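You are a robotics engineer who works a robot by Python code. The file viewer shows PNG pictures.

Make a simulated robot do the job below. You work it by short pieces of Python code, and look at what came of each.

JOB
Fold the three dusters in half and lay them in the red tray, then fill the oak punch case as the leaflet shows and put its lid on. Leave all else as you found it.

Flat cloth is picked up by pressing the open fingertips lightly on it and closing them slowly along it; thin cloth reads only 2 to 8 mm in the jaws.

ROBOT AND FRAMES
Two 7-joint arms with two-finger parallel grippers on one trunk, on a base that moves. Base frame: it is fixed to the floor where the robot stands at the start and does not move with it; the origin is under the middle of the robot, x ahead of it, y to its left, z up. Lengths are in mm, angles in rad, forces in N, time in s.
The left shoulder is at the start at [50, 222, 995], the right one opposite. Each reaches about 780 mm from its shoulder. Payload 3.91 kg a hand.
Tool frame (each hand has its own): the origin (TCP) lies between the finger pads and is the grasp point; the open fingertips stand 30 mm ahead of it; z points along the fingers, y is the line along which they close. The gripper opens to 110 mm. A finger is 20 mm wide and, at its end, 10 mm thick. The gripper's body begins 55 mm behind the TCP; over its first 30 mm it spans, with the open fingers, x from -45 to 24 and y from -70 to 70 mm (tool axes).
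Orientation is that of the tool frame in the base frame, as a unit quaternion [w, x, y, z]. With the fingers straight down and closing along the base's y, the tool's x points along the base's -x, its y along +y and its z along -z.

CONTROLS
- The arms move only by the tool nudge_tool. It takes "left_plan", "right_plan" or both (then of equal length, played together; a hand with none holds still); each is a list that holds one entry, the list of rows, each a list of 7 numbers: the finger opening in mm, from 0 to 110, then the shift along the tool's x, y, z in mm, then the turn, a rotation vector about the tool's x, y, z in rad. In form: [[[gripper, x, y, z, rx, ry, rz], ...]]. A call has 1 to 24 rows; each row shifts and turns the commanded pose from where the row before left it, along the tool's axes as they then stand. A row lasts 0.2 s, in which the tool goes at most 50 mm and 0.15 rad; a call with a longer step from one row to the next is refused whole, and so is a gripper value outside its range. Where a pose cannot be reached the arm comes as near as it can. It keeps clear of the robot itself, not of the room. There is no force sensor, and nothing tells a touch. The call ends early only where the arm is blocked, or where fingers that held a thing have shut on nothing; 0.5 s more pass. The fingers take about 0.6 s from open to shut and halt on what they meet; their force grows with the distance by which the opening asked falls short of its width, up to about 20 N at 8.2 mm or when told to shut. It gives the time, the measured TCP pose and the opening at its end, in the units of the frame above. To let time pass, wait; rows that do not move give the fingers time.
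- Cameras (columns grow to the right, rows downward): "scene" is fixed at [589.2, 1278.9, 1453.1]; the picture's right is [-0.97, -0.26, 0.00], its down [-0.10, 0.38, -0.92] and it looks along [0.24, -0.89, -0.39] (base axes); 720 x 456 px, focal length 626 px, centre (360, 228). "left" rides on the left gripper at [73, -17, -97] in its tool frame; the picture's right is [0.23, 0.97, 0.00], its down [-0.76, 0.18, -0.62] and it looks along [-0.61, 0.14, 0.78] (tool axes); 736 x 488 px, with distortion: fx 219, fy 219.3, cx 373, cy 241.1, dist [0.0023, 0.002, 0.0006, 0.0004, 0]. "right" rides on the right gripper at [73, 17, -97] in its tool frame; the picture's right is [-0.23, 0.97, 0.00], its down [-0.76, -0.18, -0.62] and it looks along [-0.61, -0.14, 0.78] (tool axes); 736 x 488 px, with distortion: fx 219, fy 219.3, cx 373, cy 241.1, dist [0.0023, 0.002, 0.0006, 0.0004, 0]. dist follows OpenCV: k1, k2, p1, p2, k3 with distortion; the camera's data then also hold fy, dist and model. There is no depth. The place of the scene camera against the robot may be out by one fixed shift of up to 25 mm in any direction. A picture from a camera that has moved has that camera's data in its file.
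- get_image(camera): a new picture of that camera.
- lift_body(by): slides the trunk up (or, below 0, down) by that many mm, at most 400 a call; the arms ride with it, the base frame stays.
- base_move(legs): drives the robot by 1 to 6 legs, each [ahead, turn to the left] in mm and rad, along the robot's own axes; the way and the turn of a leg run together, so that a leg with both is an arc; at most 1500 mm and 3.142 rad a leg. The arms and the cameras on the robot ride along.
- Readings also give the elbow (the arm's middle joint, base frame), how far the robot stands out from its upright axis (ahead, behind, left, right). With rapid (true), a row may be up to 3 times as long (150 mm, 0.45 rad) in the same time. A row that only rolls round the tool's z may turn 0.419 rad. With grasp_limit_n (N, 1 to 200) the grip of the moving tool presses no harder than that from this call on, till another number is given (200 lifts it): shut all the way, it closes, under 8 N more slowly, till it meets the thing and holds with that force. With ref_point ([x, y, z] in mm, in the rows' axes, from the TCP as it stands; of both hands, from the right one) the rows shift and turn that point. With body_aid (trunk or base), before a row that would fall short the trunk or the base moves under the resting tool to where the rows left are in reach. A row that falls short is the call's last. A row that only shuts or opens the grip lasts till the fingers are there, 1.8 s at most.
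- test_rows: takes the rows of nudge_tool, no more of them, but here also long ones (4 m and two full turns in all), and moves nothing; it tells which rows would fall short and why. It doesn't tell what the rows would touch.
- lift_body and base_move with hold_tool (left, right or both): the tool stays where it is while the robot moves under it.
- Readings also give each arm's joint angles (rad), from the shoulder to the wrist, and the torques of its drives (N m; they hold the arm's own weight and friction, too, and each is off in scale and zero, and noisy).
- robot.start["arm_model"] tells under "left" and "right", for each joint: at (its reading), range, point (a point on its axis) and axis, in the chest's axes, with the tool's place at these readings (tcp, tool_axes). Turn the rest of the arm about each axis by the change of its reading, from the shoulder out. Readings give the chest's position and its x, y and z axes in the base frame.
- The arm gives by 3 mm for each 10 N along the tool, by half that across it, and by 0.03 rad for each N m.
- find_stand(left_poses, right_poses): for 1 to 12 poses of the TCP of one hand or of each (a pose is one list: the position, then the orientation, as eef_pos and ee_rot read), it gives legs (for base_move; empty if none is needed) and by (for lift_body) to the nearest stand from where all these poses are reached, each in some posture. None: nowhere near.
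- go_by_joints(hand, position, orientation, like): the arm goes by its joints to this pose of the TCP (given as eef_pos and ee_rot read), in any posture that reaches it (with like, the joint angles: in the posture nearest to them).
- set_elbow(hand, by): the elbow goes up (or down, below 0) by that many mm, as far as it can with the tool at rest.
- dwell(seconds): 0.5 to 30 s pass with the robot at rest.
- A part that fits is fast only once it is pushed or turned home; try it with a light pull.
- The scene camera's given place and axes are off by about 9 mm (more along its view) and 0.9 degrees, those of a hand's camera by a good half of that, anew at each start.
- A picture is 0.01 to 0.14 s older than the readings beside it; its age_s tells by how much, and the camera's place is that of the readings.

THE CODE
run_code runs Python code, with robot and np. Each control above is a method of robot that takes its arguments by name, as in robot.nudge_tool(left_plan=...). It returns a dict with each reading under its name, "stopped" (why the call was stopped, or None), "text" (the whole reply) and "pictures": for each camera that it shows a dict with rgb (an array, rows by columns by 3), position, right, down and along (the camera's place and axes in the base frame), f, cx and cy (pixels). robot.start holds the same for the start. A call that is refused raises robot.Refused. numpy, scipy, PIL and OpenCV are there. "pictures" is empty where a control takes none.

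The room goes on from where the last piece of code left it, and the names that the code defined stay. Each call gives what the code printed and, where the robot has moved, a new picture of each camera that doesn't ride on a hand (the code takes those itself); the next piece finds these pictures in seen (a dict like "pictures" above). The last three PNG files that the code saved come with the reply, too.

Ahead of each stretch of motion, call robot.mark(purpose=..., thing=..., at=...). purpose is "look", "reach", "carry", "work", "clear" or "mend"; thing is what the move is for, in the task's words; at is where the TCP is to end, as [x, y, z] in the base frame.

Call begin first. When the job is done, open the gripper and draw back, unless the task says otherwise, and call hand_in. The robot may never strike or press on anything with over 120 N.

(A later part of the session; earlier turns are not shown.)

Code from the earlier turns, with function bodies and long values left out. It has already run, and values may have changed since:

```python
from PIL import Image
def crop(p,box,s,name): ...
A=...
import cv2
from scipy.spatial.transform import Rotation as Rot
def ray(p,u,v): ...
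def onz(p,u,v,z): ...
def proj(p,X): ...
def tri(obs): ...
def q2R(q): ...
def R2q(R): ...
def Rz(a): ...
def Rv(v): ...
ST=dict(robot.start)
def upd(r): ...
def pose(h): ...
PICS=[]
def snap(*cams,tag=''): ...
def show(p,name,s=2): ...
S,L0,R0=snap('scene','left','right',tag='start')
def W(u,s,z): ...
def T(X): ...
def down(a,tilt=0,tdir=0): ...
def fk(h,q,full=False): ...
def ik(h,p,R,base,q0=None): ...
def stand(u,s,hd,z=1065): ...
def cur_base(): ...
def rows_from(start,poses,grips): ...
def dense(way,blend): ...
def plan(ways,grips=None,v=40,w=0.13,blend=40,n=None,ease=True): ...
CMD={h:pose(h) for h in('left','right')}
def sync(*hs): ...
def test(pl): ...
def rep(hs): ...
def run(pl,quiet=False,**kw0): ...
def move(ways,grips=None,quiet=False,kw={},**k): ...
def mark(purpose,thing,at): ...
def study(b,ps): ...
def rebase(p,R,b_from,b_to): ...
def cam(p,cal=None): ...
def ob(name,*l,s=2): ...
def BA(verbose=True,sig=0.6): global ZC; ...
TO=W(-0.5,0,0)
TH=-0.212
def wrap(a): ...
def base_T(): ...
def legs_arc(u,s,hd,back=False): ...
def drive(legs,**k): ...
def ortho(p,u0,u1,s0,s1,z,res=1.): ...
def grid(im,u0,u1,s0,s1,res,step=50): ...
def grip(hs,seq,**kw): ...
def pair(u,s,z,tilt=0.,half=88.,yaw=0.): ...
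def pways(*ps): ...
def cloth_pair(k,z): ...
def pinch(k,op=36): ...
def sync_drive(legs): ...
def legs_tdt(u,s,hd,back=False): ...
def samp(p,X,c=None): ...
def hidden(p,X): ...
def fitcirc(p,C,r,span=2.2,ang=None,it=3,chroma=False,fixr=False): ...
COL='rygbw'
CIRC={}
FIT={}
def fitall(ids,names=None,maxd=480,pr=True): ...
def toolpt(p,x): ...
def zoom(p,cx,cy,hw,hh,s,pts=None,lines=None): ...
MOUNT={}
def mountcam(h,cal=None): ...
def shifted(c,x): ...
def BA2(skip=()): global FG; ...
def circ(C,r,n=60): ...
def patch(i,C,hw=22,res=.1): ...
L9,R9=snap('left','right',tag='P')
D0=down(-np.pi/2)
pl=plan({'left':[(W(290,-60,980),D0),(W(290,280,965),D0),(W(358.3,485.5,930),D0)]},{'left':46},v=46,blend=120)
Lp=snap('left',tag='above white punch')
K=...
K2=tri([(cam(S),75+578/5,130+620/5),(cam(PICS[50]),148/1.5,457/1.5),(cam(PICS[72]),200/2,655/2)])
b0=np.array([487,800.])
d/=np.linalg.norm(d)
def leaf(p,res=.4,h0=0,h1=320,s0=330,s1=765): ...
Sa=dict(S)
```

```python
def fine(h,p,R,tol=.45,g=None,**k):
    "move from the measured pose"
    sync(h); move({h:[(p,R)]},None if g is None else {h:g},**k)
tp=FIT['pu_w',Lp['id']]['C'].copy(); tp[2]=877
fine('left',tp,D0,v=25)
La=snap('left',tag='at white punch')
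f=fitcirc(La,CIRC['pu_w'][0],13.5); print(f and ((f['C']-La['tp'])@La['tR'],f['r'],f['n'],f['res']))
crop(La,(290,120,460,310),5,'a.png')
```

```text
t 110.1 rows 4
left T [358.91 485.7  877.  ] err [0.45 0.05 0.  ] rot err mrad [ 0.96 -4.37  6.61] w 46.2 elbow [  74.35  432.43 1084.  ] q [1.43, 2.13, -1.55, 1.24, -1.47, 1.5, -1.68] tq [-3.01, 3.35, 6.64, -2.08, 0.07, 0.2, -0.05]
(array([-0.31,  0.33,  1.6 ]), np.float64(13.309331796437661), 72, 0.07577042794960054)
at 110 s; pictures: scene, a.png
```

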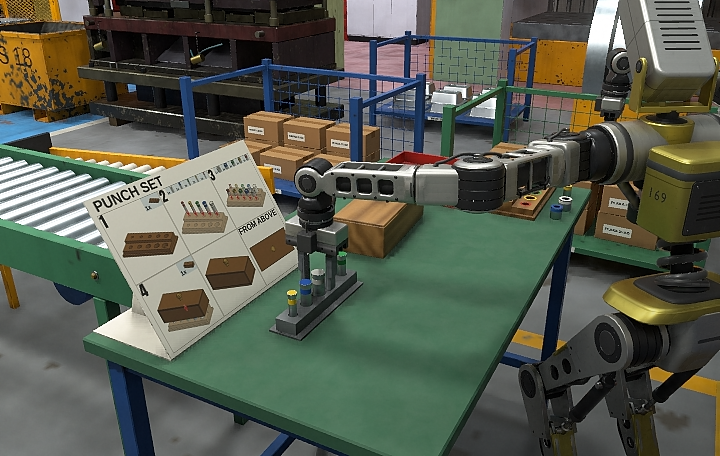

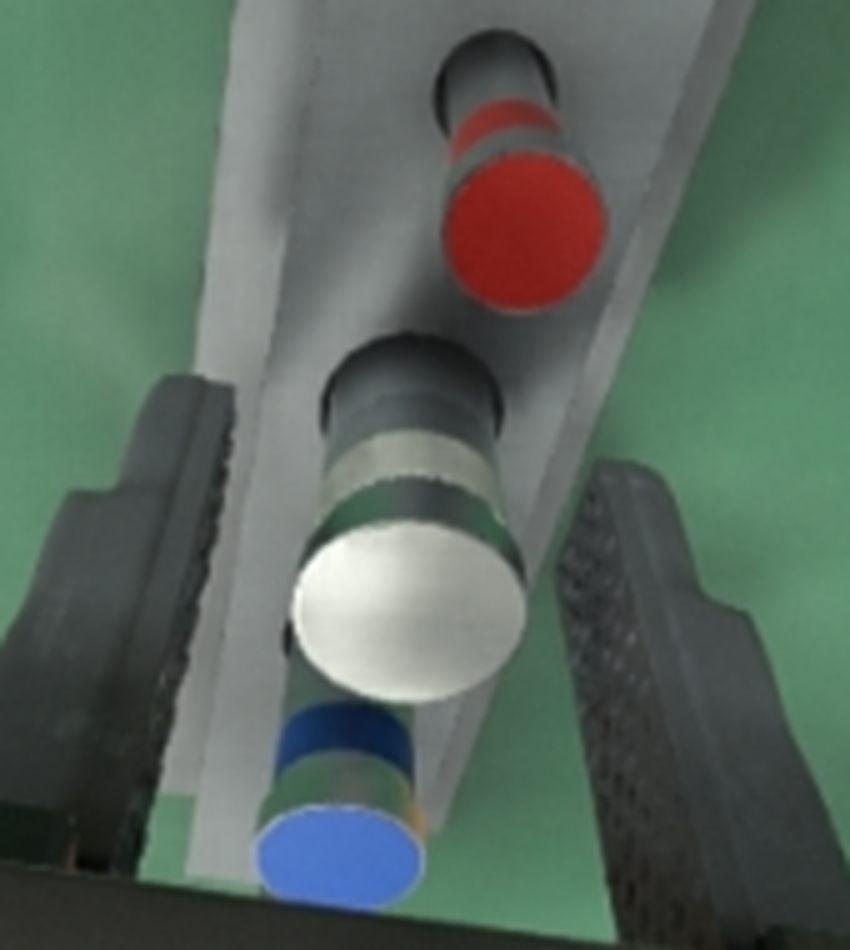

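```python
sync('left')
grip(['left'],[0])
Lg=snap('left',tag='grip white punch')
f=fitcirc(Lg,CIRC['pu_w'][0],13.5); print(f and ((f['C']-Lg['tp'])@Lg['tR'],f['r'],f['n'],f['res']))
p0=CMD['left'][0].copy(); H=CIRC['hB_w'][0]; th=T(H)
def up(p,z): q=np.array(p,float); q[2]=z; return q
pl=plan({'left':[(up(p0,960),CMD['left'][1]),(W(275,380,975),D0),(W(255,0,975),D0),(W(th[0],th[1],965),D0),(W(th[0],th[1],928),D0)]},v=48,blend=38); print(len(pl['left'][0])); test(pl)
print([T(p).round().tolist() for p,R in pl['left'][0]])
crop(Lg,(290,120,460,310),5,'a.png')
```

```text
t 110.7 None
left T [358.91 485.7  876.8 ] err [ 0.   0.  -0.2] rot err mrad [-0.29 -2.81 -0.  ] w 26.6 elbow [  74.35  432.43 1084.  ] q [1.43, 2.13, -1.55, 1.24, -1.47, 1.5, -1.68] tq [-2.9, 3.66, 6.58, -1.72, 0.04, 0.12, -0.09]
(array([-0.36, -0.49,  1.4 ]), np.float64(13.35171960364155), 47, 0.08845212122991875)
23
every row is in reach
[[359.0, 486.0, 900.0], [356.0, 482.0, 946.0], [331.0, 451.0, 965.0], [303.0, 415.0, 970.0], [279.0, 376.0, 974.0], [272.0, 330.0, 975.0], [270.0, 284.0, 975.0], [268.0, 238.0, 975.0], [265.0, 192.0, 975.0], [263.0, 146.0, 975.0], [260.0, 100.0, 975.0], [258.0, 53.0, 975.0], [255.0, 7.0, 975.0], [248.0, -38.0, 974.0], [240.0, -84.0, 973.0], [231.0, -129.0, 972.0], [223.0, -175.0, 970.0], [215.0, -220.0, 969.0], [206.0, -265.0, 968.0], [198.0, -311.0, 967.0], [190.0, -356.0, 965.0], [185.0, -381.0, 944.0], [185.0, -381.0, 928.0]]
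at 111 s; pictures: scene, a.png
```

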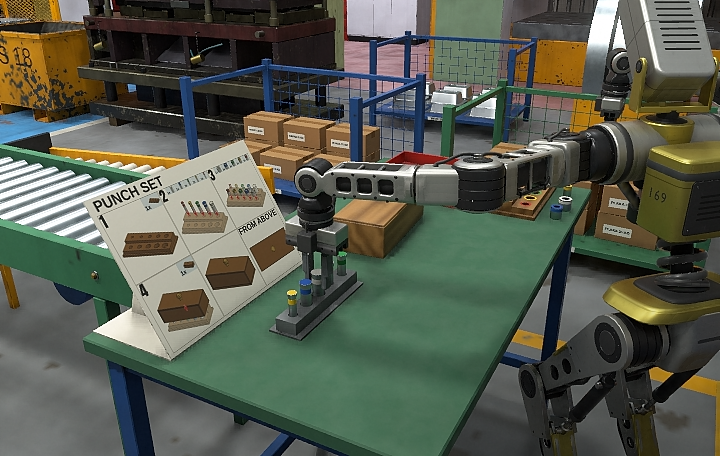

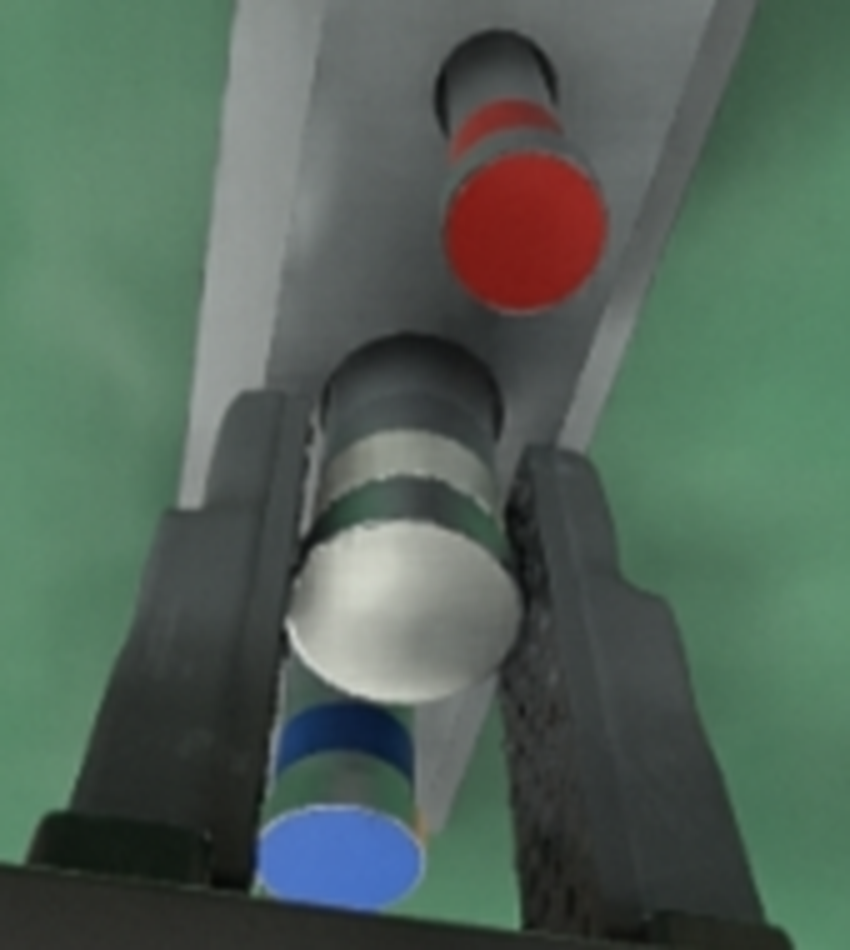

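```python
mark('carry','white punch',up(H,879))
run(pl)
Lh,Rh,Sh=snap('left','right','scene',tag='hover white punch'); print(Lh['id'])
crop(Lh,(290,100,460,290),6,'a.png'); show(Rh,'b.png',1.5); crop(Sh,(480,120,590,230),8,'c.png')
fitall([Lh['id']],[n for n in CIRC if n[0] in 'hd'])
```

```text
t 116.0 rows 23
left T [ 184.58 -380.58  927.8 ] err [-0.44  0.38 -0.2 ] rot err mrad [ 2.51 -3.11 -0.57] w 26.6 elbow [ 161.08  -94.11 1091.  ] q [1.66, -0.11, -1.53, 0.67, -1.54, 1.66, -0.01] tq [16.08, 1.8, 5.22, -1.63, 0.04, 0.12, -0.04]
75
75 left hB_g [ 184.21 -281.42] r 15.11 n 42 res 0.10
75 left hF_w [ 129.03 -381.77] r 22.86 n 72 res 0.06
75 left hB_w [ 184.81 -381.01] r 17.99 n 72 res 0.07
75 left die_w [  40.06 -257.58] r 16.72 n 63 res 0.12
75 left die_y [  54.96 -365.12] r 10.69 n 72 res 0.07
at 116 s; pictures: scene, a.png, b.png, c.png
```

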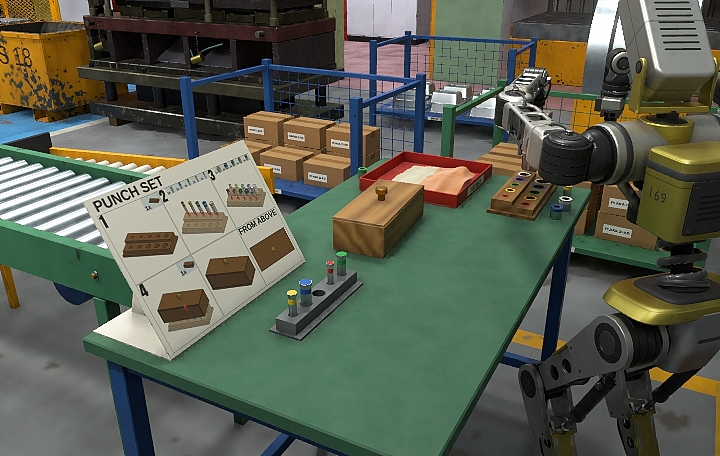

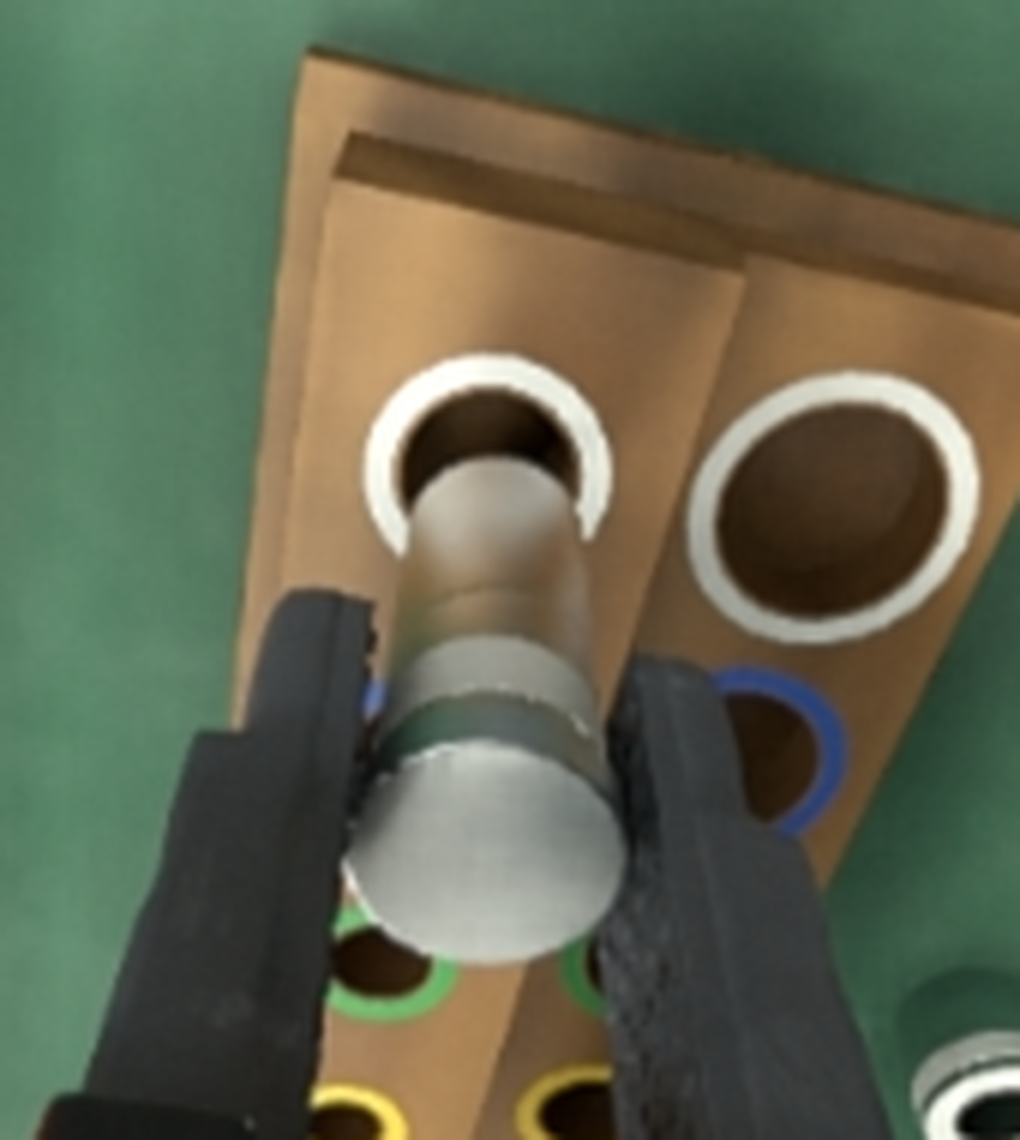

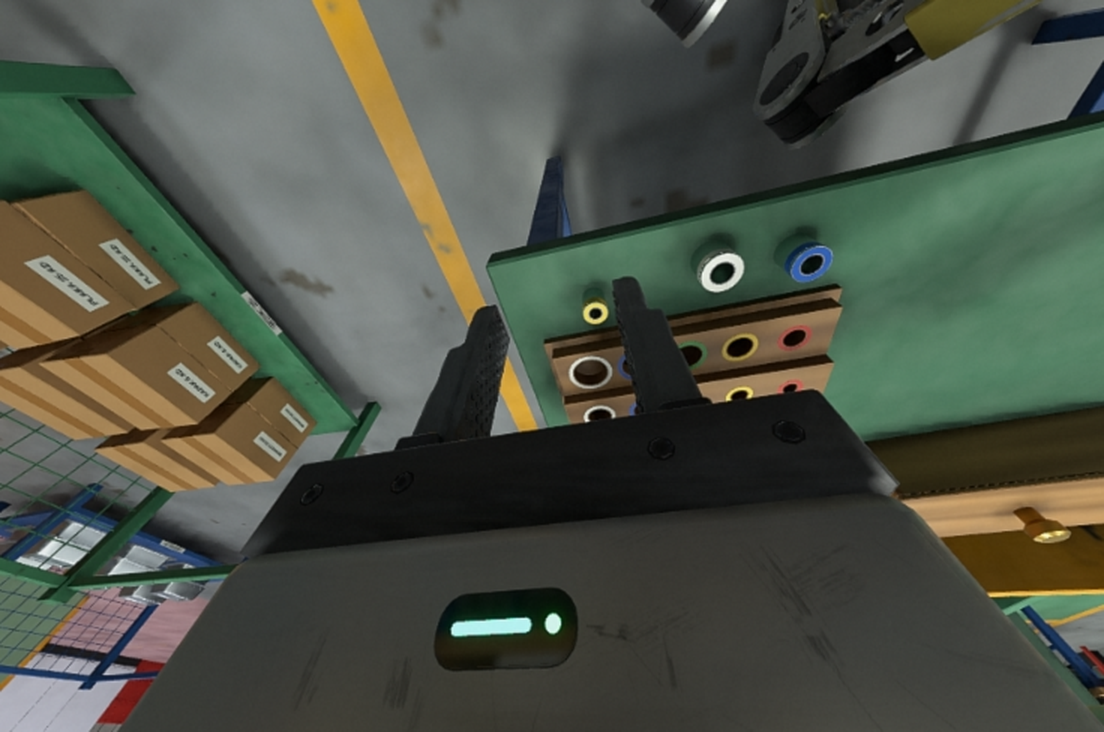

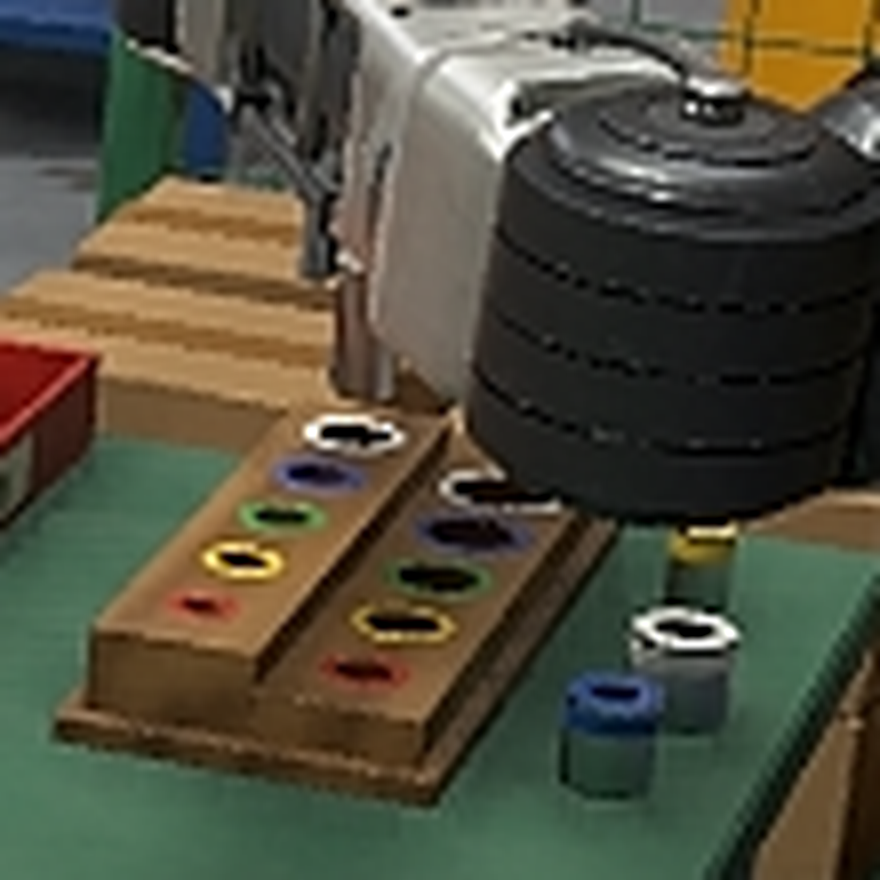

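```python
def arc_to_cam(p,C,half=75,n=40):
    d=cam(p)['position']-C; a0=np.arctan2(d[1],d[0]); return a0+np.radians(np.linspace(-half,half,n))
def tipfit(p,zt,r,xy=(0,0),half=75,span=2.):
    C=toolpt(p,[xy[0],xy[1],zt])[0]
    f=fitcirc(p,C,r,span=span,ang=arc_to_cam(p,C,half),fixr=True)
    return f
def ringfit(p,n,half=105):
    C,r=CIRC[n]; return fitcirc(p,C,r,ang=arc_to_cam(p,C,half,50),fixr=True)
for L_ in(69,70,71,72):
    f=tipfit(Lh,1.4+L_,12); print(L_,(f['C']-Lh['tp'])@Lh['tR'],T(f['C']),f['n'],f['res'])
g=ringfit(Lh,'hB_w'); print('ring',T(g['C']),g['res'])
ft=fitcirc(Lh,toolpt(Lh,[0,0,1.4])[0],13.4); print('top',(ft['C']-Lh['tp'])@Lh['tR'],ft['r'],ft['n'])
f=tipfit(Lh,71.4,12); c=cam(Lh)
im,_=zoom(Lh,372,205,45,65,9,lines=[proj(c,circ(f['C'],12)),proj(c,circ(g['C'],18)),proj(c,circ(g['C'],12.8)),proj(c,circ(ft['C'],13.4))]); Image.fromarray(im).save('a.png')
```

```text
69 [-0.43  1.23 70.4 ] [ 183.53 -379.93  857.4 ] 40 0.04952446430607882
70 [-0.81  1.31 71.4 ] [ 183.45 -379.54  856.4 ] 40 0.05528479859000068
71 [-1.2  1.4 72.4] [ 183.37 -379.15  855.4 ] 40 0.057055062458231554
72 [-1.58  1.49 73.4 ] [ 183.28 -378.77  854.4 ] 40 0.062361640435989685
ring [ 184.83 -381.04  839.79] 0.06370112041201104
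top [-0.51 -0.41  1.4 ] 13.449956912586611 46
at 116 s; pictures: a.png
```

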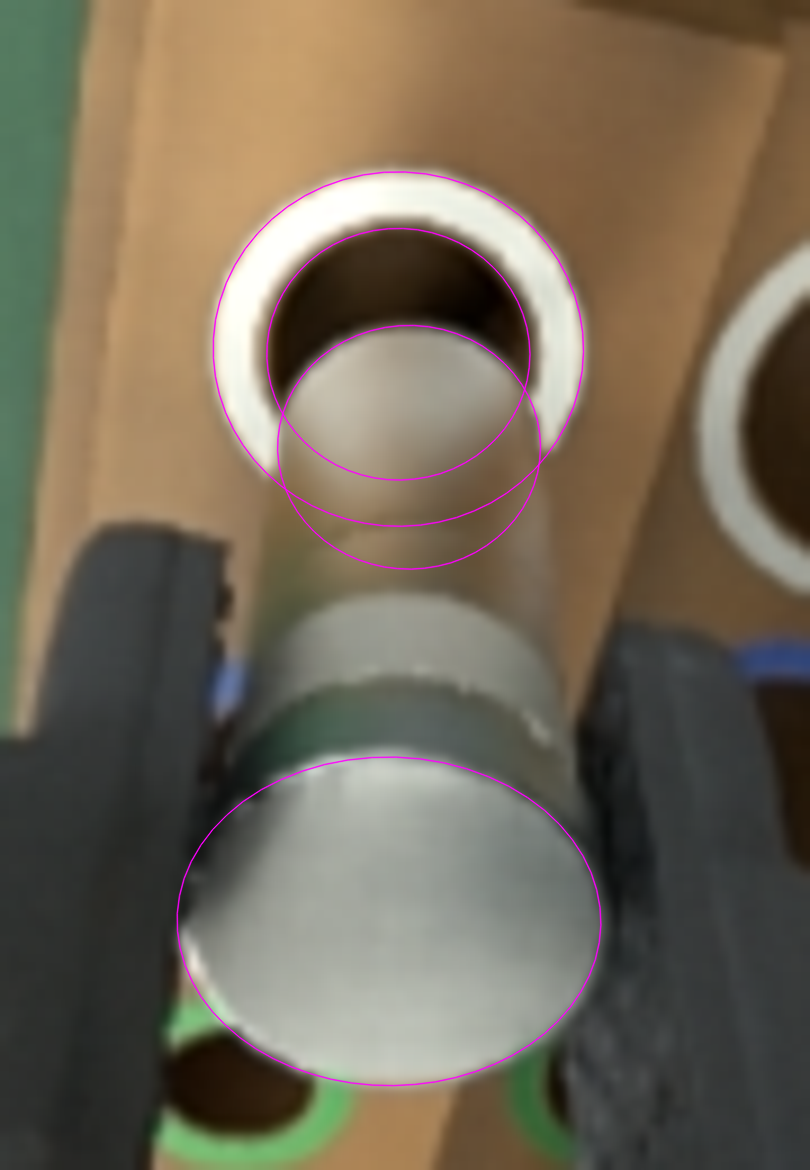

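```python
def align_R(R,axis_tool):
    "smallest turn of R that makes the held axis point straight down"
    d=R@axis_tool/np.linalg.norm(axis_tool); ax=np.cross(d,[0,0,-1.]); return Rv(ax/max(np.linalg.norm(ax),1e-9)*np.arcsin(np.linalg.norm(ax)))@R
def campose(p):
    "tool pose from the camera's finer figures"
    Rc=np.array([p['right'],p['down'],p['along']]).T; U,_,Vt=np.linalg.svd(Rc); R=U@Vt@MOUNT[p['cam']][1].T
    return np.array(p['position'])-R@MOUNT[p['cam']][0],R
def measure_punch(p,cn,L=69.6,ztop=1.4,pr=True,top=True):
    k=COL.index(cn); r=6+1.5*k
    f=tipfit(p,ztop+L,r,xy=TIP.get(cn,(0,.5))[:2]); tip=(f['C']-p['tp'])@p['tR']; TIP[cn]=tip
    g=ringfit(p,'hB_'+cn)
    ft=fitcirc(p,toolpt(p,[-.3,-.4,ztop])[0],r+1.45,span=1.6,fixr=True); tp_=(ft['C']-p['tp'])@p['tR']
    off=Rz(TH).T@(f['C']-g['C'])
    if pr: print(cn,'tip',tip,'res %.2f'%f['res'],'top',tp_,'res %.2f'%ft['res'],'ring',T(g['C']),'res %.2f'%g['res'],'tip-hole',off)
    c=cam(p); uv=proj(c,f['C'])[0]
    im,_=zoom(p,uv[0],uv[1]+20,40,60,7,lines=[proj(c,circ(f['C'],r))[:],proj(c,circ(g['C'],CIRC['hB_'+cn][1])),proj(c,circ(ft['C'],r+1.45))])
    im2,_=zoom(p,uv[0],uv[1]+20,40,60,7); Image.fromarray(np.hstack([im,im2])).save('a.png')
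    return tip,tp_,g['C'],off
TIP={}
tip,top,hole,off=measure_punch(Lh,'w')
Rn=align_R(Lh['tR'],tip-top); print(1000*Rot.from_matrix(Rn@Lh['tR'].T).as_rotvec())
pn=hole+[0,0,3]-Rn@tip
fine('left',pn,Rn,n=2,ease=False)
Lh2=snap('left',tag='mouth white punch'); tip,top,hole,off=measure_punch(Lh2,'w')
```

```text
w tip [-0.66  1.27 71.  ] res 0.06 top [-0.51 -0.41  1.4 ] res 0.17 ring [ 184.83 -381.04  839.79] res 0.06 tip-hole [-1.34  1.35 17.01]
[ -9.72 -20.09   0.  ]
t 116.7 rows 2
left T [ 184.97 -381.41  913.3 ] err [ 0.59  0.14 -0.51] rot err mrad [-1.47  8.48 -0.09] w 26.6 elbow [ 164.78  -92.29 1084.  ] q [1.64, -0.09, -1.55, 0.71, -1.55, 1.63, 0.01] tq [16.13, 1.84, 4.91, -1.39, -0.03, 0.09, -0.08]
w tip [-0.67  1.24 71.  ] res 0.03 top [-0.33 -0.54  1.4 ] res 0.13 ring [ 184.98 -381.01  839.79] res 0.06 tip-hole [-0.11 -0.12  2.49]
at 117 s; pictures: scene, a.png
```

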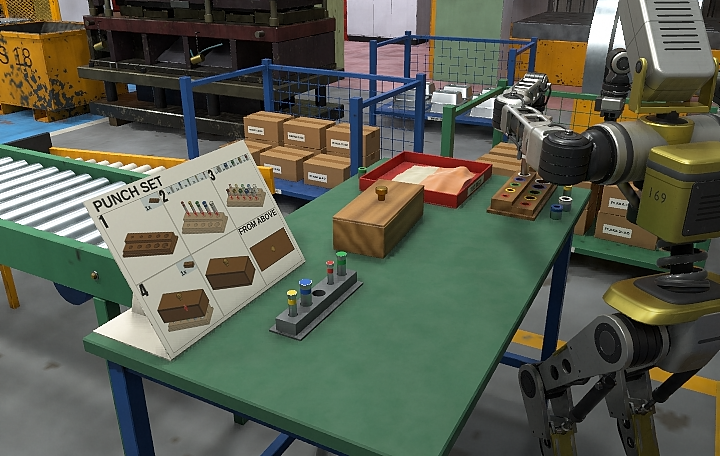

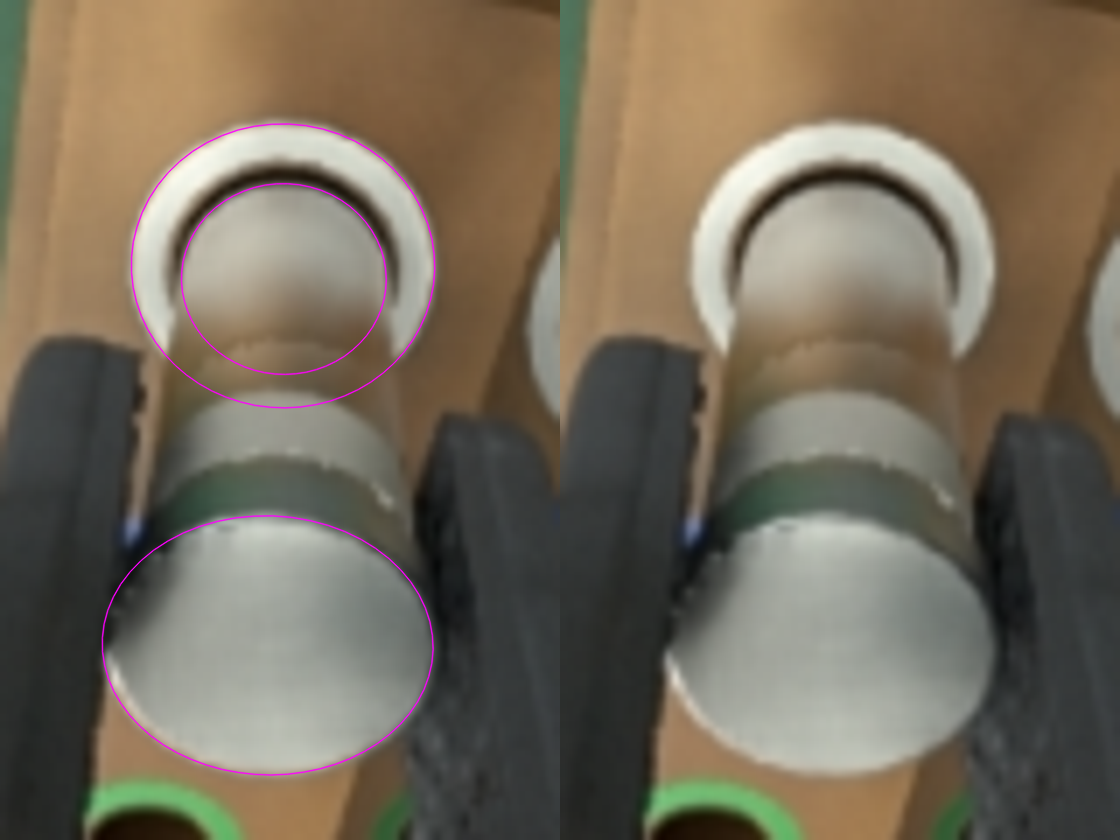

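```python
def dz(h,d,n=None,g=None,v=14,**k):
    p,R=CMD[h]; move({h:[(p+[0,0,d],R)]},None if g is None else {h:g},v=v,n=n,**k)
sync('left')
dz('left',-9,n=1)
e=pose('left')[0][2]-CMD['left'][0][2]
if e<1.2:
    dz('left',-27.5,v=12)
    Li=snap('left',tag='in white punch')
    ft=fitcirc(Li,toolpt(Li,[-.3,-.4,1.4])[0],13.45,span=2.5); print((ft['C']-Li['tp'])@Li['tR'],ft['r'],T(ft['C']))
    crop(Li,(290,120,460,310),5,'a.png')
```

```text
t 117.3 rows 1
left T [ 185.07 -381.39  903.9 ] err [ 0.1   0.02 -0.4 ] rot err mrad [ 2.81 -0.3   0.02] w 26.6 elbow [ 165.76  -92.08 1080.  ] q [1.62, -0.09, -1.55, 0.71, -1.56, 1.62, 0.01] tq [16.69, 1.53, 4.65, -1.54, -0.05, 0.04, -0.06]
t 118.4 rows 4
left T [ 184.72 -381.67  881.6 ] err [-0.25 -0.26  4.8 ] rot err mrad [-0.6  -5.63  0.02] w 26.6 elbow [ 165.97  -93.06 1068.  ] q [1.58, -0.09, -1.57, 0.72, -1.58, 1.58, 0.02] tq [11.99, 1.2, 2.36, -1.62, -0.07, -0.05, -0.05]
[-0.41 -0.48  1.4 ] 13.445337564579825 [ 185.23 -381.27  880.21]
at 118 s; pictures: scene, a.png
```

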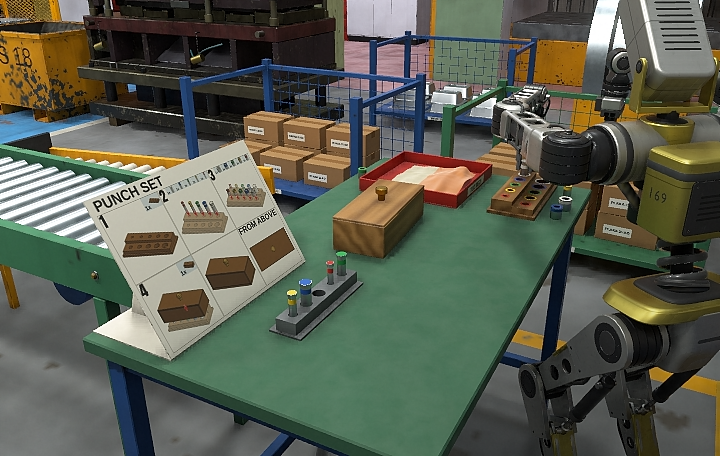

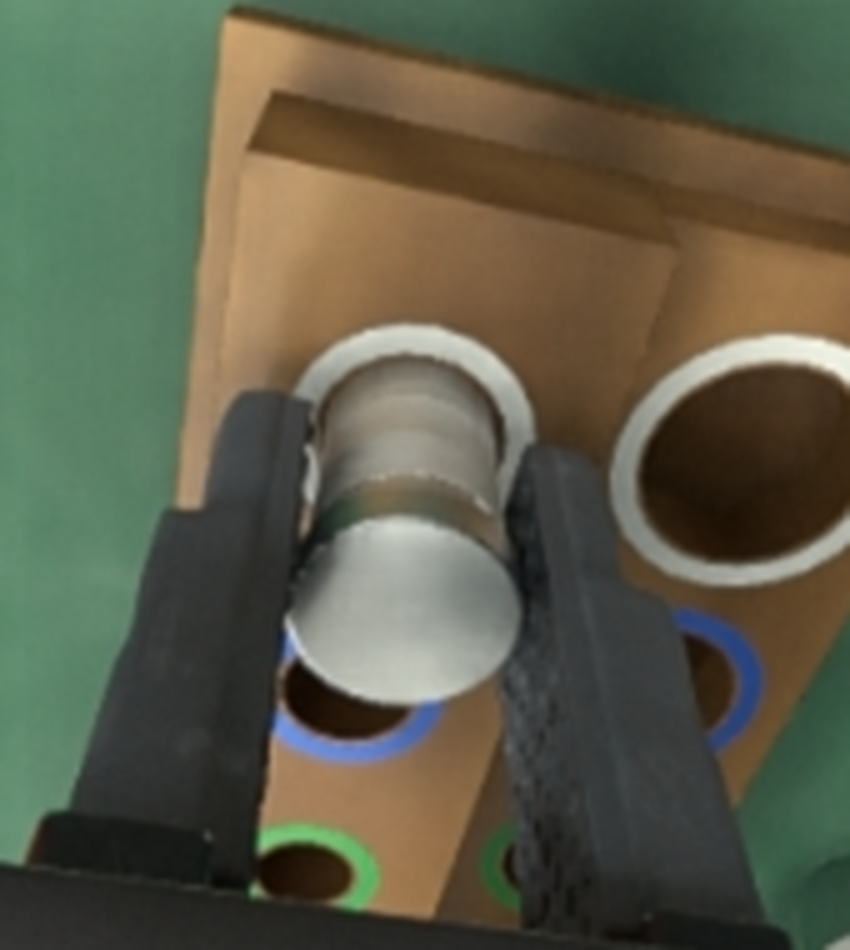

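```python
tiles=[]
for i,n,r,zs in[(67,'hB_g',9.8,(810,804)),(60,'hB_b',11.3,(810,804)),(67,'hF_g',13.8,(810,804)),(68,'hF_w',17.8,(810,804))]:
    p=PICS[i]; C=FIT[n,i]['C']; c=cam(p); uv=proj(c,C)[0]
    q=dict(p); q['rgb']=(255*(p['rgb']/255.)**.5).astype(np.uint8)
    im,o=zoom(q,uv[0],uv[1],24,24,9)
    for z,col in zip(zs,[(255,0,255),(0,255,255)]):
        for u,v in proj(c,circ(up(C,z),r,40)): cv2.circle(im,(int((u-o[0])*9),int((v-o[1])*9)),1,col,-1)
    tiles.append(im)
Image.fromarray(np.hstack(tiles)).save('a.png')
```

```text
at 118 s; pictures: a.png
```

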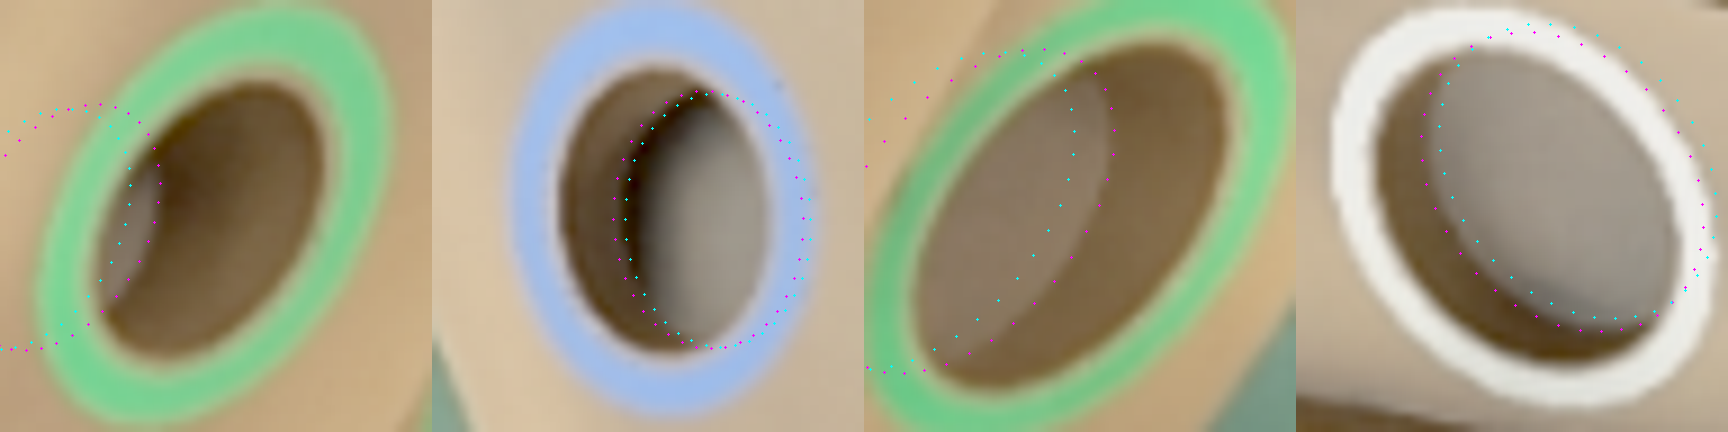

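```python
NAME=dict(r='red',y='yellow',g='green',b='blue',w='white')
PU={cn:FIT['pu_'+cn,72]['C'].copy() for cn in COL}; PU['y']=W(358.35,575.8,875.4)
EU=Rz(TH)@np.array([1.,0,0]); ES=Rz(TH)@np.array([0,1.,0])
def let_go_and_fetch(prev,cn):
    p0,R0=CMD['left']; op_prev=15+3*COL.index(prev)+16; op=15+3*COL.index(cn)+18
    mark('clear',NAME[prev]+' punch',up(p0,935))
    tg=up(PU[cn]-.45*EU,877); t=T(tg)
    pl=plan({'left':[(up(p0,940),D0),(W(255,-30,945),D0),(W(285,330,945),D0),(up(tg,935),D0),(tg,D0)]},{'left':[op_prev,op,op,op,op]},v=48,blend=35)
    pl['left']=([(p0+[0,0,3],R0)]*2+pl['left'][0],[op_prev]*2+pl['left'][1])
    n0=4
    a_={'left':(pl['left'][0][:n0],pl['left'][1][:n0])}; b_={'left':(pl['left'][0][n0:],pl['left'][1][n0:])}
    if len(pl['left'][0])<=24:
        t=robot.test_rows(left_plan=[rows_from(CMD['left'],*pl['left'])])['text']; assert 'every' in t,t
        mark('reach',NAME[cn]+' punch',tg); run(pl)
    else:
        run(a_,quiet=True); p=snap('left',tag='left '+prev)
        t=robot.test_rows(left_plan=[rows_from(CMD['left'],*b_['left'])])['text']; assert 'every' in t,t
        mark('reach',NAME[cn]+' punch',tg); run(b_)
    p=snap('left',tag='at punch '+cn)
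    f=fitcirc(p,up(PU[cn],875.4),7.45+1.5*COL.index(cn),fixr=True); o=(f['C']-p['tp'])@p['tR']; print('punch top in tool',o,f['res'])
    crop(p,(290,120,460,310),4,'a.png')
    return o
o=let_go_and_fetch('w','b')
```

```text
t 124.2 rows 21
left T [357.87 531.4  879.1 ] err [0.07 0.66 2.1 ] rot err mrad [-2.15 -6.88 -0.57] w 42.7 elbow [  86.36  428.88 1076.  ] q [1.49, 2.08, -1.55, 1.02, -1.5, 1.54, -1.86] tq [-3.74, 3.04, 6.1, -1.52, 0.0, 0.11, -0.08]
punch top in tool [ 0.99 -0.79  3.71] 0.16484655436916817
at 124 s; pictures: scene, a.png
```

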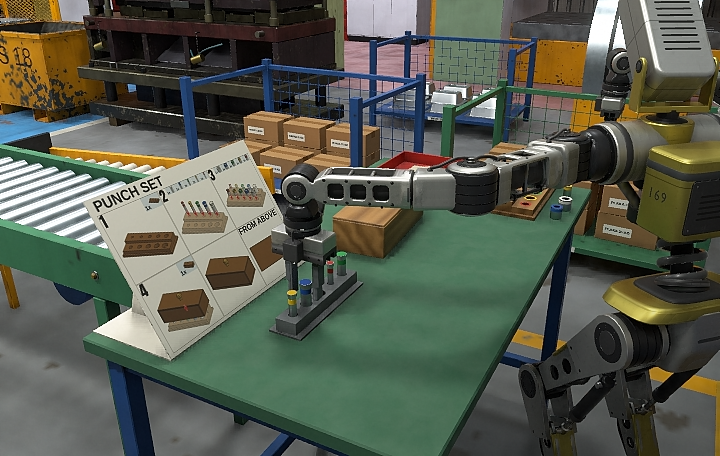

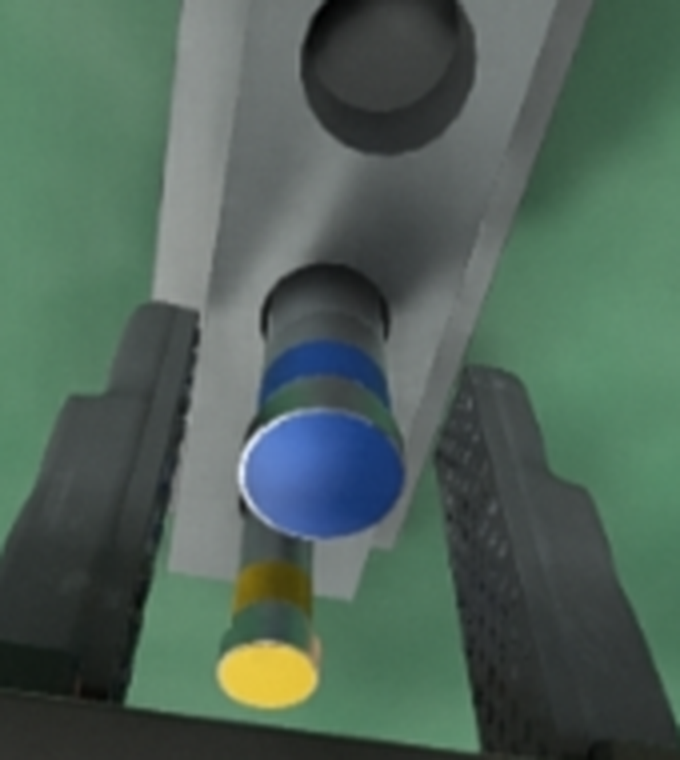

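```python
ZTOP={}
def grab_and_carry(cn):
    k=COL.index(cn)
    grip(['left'],[0]); assert abs(ST['left_gripper_width']-(15+3*k))<1.6
    sync('left'); p0,R0=CMD['left']; ZTOP[cn]=zt=p0[2]-875.4
    p=snap('left',tag='grip '+cn); f=fitcirc(p,up(PU[cn],875.4),7.45+1.5*k,span=1.6,fixr=True); o=(f['C']-p['tp'])@p['tR']; print('top in tool',o)
    TIP[cn]=np.array([o[0],o[1],zt+69.6])
    H=CIRC['hB_'+cn][0]; hv=H+[0,0,7]-D0@TIP[cn]
    pl=plan({'left':[(up(p0,958),R0),(W(285,min(T(p0)[1]-60,380),972),D0),(W(250,0,972),D0),(up(hv,962),D0),(hv,D0)]},v=48,blend=36)
    if len(pl['left'][0])>24: pl=plan({'left':[(up(p0,958),R0),(W(285,min(T(p0)[1]-60,380),972),D0),(W(250,0,972),D0),(up(hv,962),D0),(hv,D0)]},n=24,blend=36)
    t=robot.test_rows(left_plan=[rows_from(CMD['left'],*pl['left'])])['text']; assert 'every' in t,t
    mark('carry',NAME[cn]+' punch',up(H,880+zt)); run(pl)
    p=snap('left',tag='hover '+cn)
    return p,measure_punch(p,cn,ztop=zt)
Lh,(tip,top,hole,off)=grab_and_carry('b')
```

```text
t 124.7 None
left T [357.95 531.01 879.1 ] err [0.15 0.27 2.1 ] rot err mrad [ 0.66 -7.18 -3.38] w 23.4 elbow [  86.36  428.88 1076.  ] q [1.49, 2.09, -1.55, 1.02, -1.5, 1.54, -1.86] tq [-3.93, 2.17, 5.85, -2.04, 0.0, 0.16, -0.08]
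top in tool [ 0.24 -0.62  3.7 ]
t 129.5 rows 22
left T [ 186.09 -331.97  921.8 ] err [ 2.22 -1.39  1.35] rot err mrad [-2.81  0.3   0.99] w 23.4 elbow [ 216.07  -45.45 1079.  ] q [1.62, 0.14, -1.47, 1.1, -1.58, 1.68, 0.17] tq [15.43, 1.91, 6.93, -1.14, 0.01, 0.08, -0.14]
b tip [-0.21  0.51 73.3 ] res 0.08 top [0.3  0.92 3.7 ] res 0.37 ring [ 184.42 -331.21  840.15] res 0.05 tip-hole [ 1.18 -0.76  8.35]
at 130 s; pictures: scene, a.png
```

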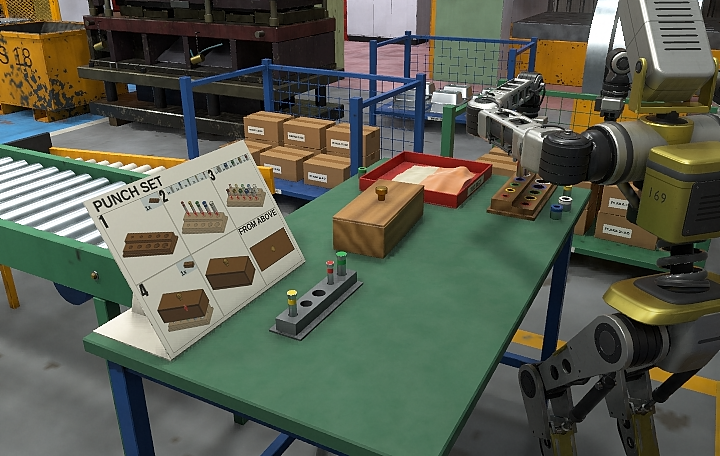

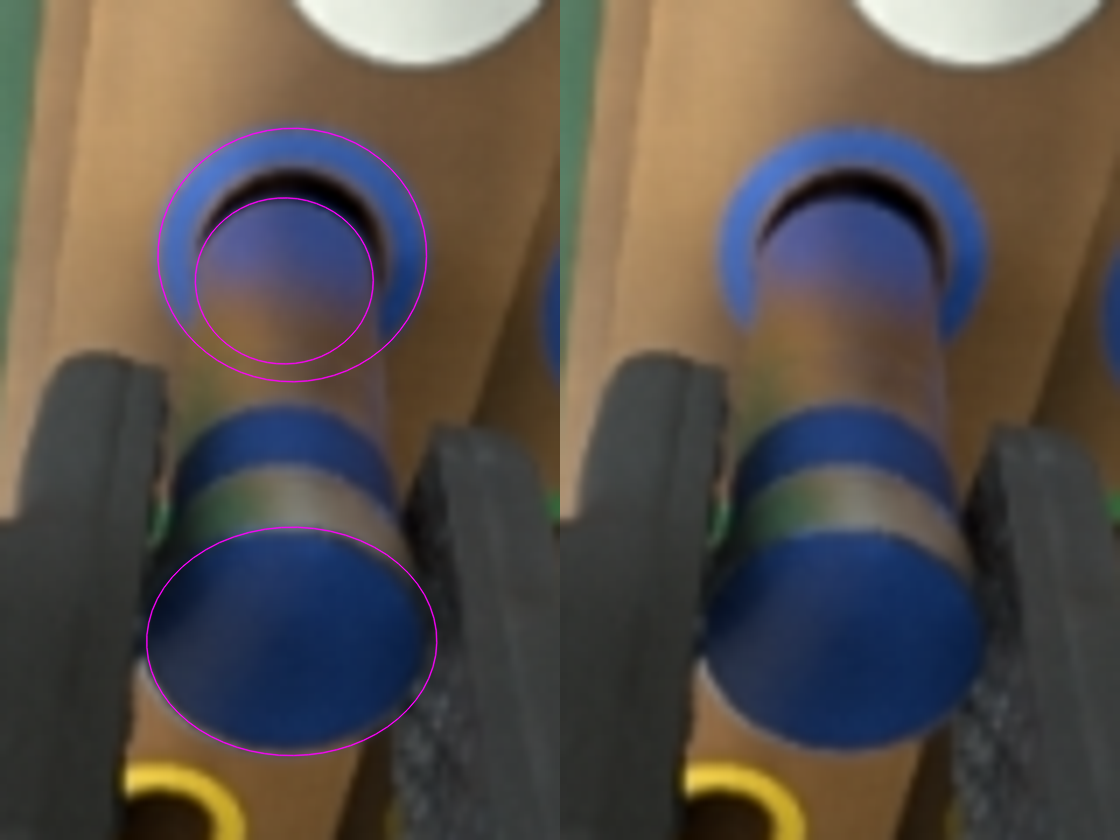

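```python
def relax(h,gp=.4,gr=.35):
    p,R=pose(h); c,C=CMD[h]; CMD[h]=(c+gp*(p-c),Rv(gr*Rot.from_matrix(R@C.T).as_rotvec())@C)
def rel(h,p,R):
    "command that brings the measured pose to (p,R)"
    m,M=pose(h); c,C=CMD[h]; return c+(p-m),R@M.T@C
CMD['left']=(pose('left')[0],Rv(np.array([-2,.3,2])/1000)@CMD['left'][1])
TOP={'b':np.array([.24,-.62,3.7])}
def centre(cn,p,tip,hole,h=2.5,straighten=True):
    Rn=align_R(p['tR'],tip-TOP[cn]) if straighten else p['tR']
    move({'left':[rel('left',hole+[0,0,h]-Rn@tip,Rn)]},n=2 if straighten else 1,ease=False)
    p=snap('left',tag='mouth '+cn); return p,measure_punch(p,cn,ztop=ZTOP[cn])
def insert(cn,off):
    c,C=CMD['left']; m,M=pose('left'); zt=ZTOP[cn]
    zend=880.2+zt-3.0   # measured z wanted if nothing held it: 3 mm of give
    d=zend-m[2]; lat=-Rz(TH)@np.array([off[0],off[1],0])*.7
    ps=[(c+lat+[0,0,x],C) for x in(-2,-9,-20,d+4,d)]
    run({'left':(ps,[0]*len(ps))})
    z=pose('left')[0][2]-zt; print('punch top z',z)
    p=snap('left',tag='in '+cn); crop(p,(290,120,460,310),4,'b.png'); return z
Lh,(tip,top,hole,off)=centre('b',Lh,tip,hole)
if np.hypot(*off[:2])<.55: insert('b',off)
```

```text
t 130.4 rows 2
left T [ 184.   -329.86  916.4 ] err [0.26 1.08 0.45] rot err mrad [ 0.87  5.43 -1.01] w 23.4 elbow [ 217.61  -43.07 1077.  ] q [1.61, 0.15, -1.48, 1.14, -1.59, 1.67, 0.2] tq [15.43, 1.86, 7.17, -1.53, -0.01, 0.07, -0.05]
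b tip [-0.16  0.29 73.3 ] res 0.06 top [ 0.31 -0.7   3.71] res 0.32 ring [ 184.6  -331.    840.15] res 0.05 tip-hole [-0.12  0.86  2.95]
at 130 s; pictures: scene, a.png
```

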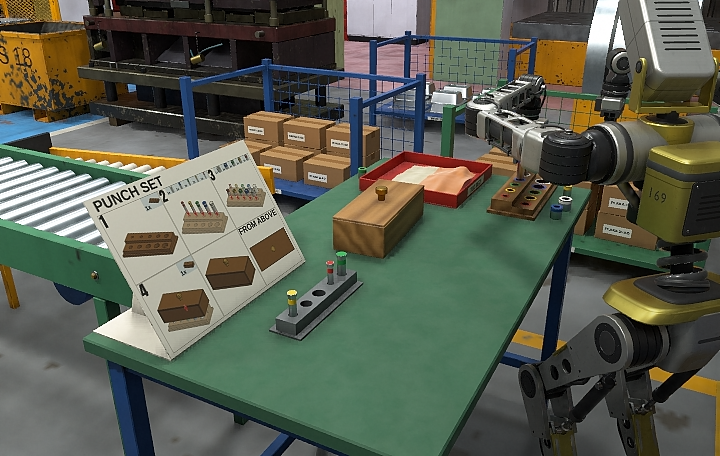

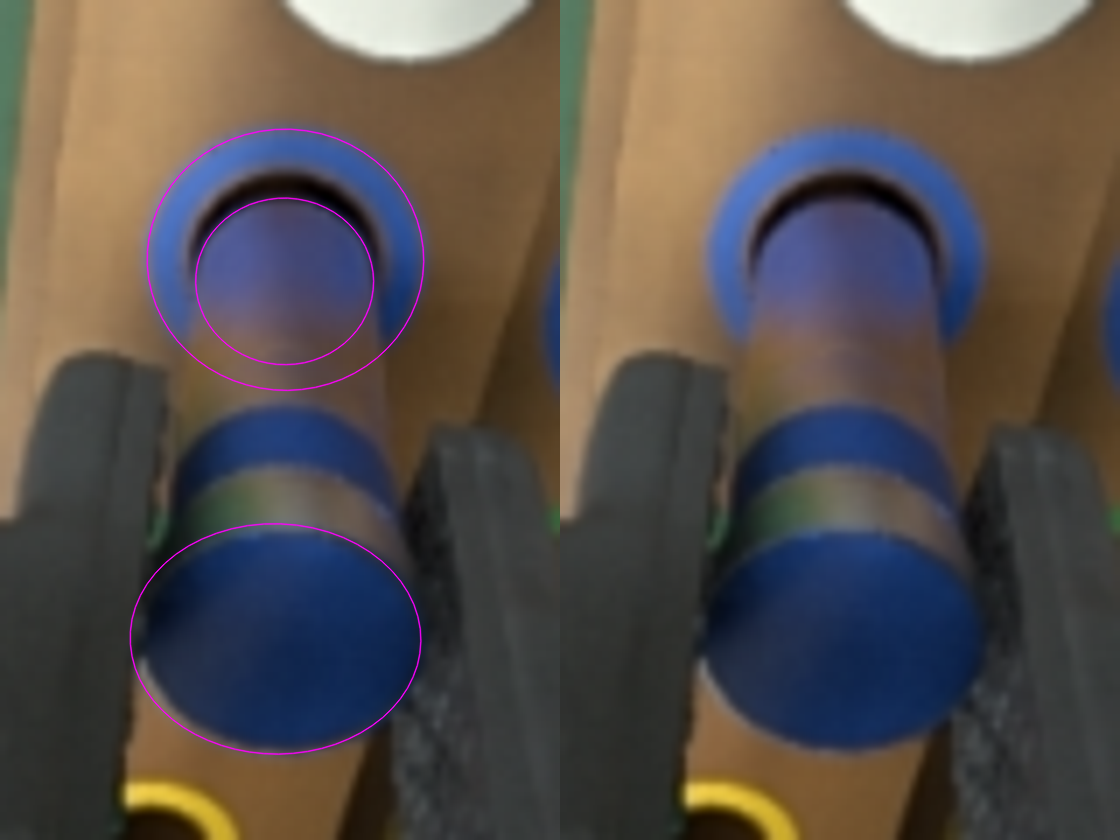

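```python
def insert(cn,off,gain=.7):
    c,C=CMD['left']; m,M=pose('left'); zt=ZTOP[cn]; e0=m[2]-c[2]
    zend=880.2+zt-3.0; d=zend-m[2]; lat=-Rz(TH)@np.array([off[0],off[1],0])*gain
    d1=-(off[2]+4.5)
    run({'left':([(c+lat+[0,0,-max(0,off[2]-1.5)],C),(c+lat+[0,0,d1],C)],[0,0])})
    e=pose('left')[0][2]-CMD['left'][0][2]-e0
    if e>1.8:
        print('NOT IN'); p=snap('left',tag='stuck '+cn); crop(p,(290,120,460,310),5,'b.png'); return None
    ps=[(c+lat+[0,0,x],C) for x in(d1-10,d+5,d)]
    run({'left':(ps,[0]*len(ps))})
    z=pose('left')[0][2]-zt; print('punch top z',z)
    p=snap('left',tag='in '+cn); crop(p,(290,120,460,310),4,'b.png'); return z
z=insert('b',off)
```

```text
t 131.2 rows 2
left T [ 184.25 -330.53  908.6 ] err [0.43 1.02 0.11] rot err mrad [ 0.87  5.42 -2.57] w 23.4 elbow [ 217.72  -44.07 1073.  ] q [1.59, 0.15, -1.49, 1.13, -1.6, 1.66, 0.19] tq [15.12, 1.88, 6.61, -1.56, -0.09, 0.07, -0.12]
t 132.2 rows 3
left T [ 184.48 -330.68  884.1 ] err [0.66 0.87 3.65] rot err mrad [-1.94  5.72 -1.04] w 23.4 elbow [ 218.59  -42.86 1060.  ] q [1.55, 0.15, -1.51, 1.14, -1.62, 1.61, 0.19] tq [11.95, 0.95, 4.85, -1.63, -0.11, -0.01, -0.14]
punch top z 880.4
at 132 s; pictures: scene, b.png
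```

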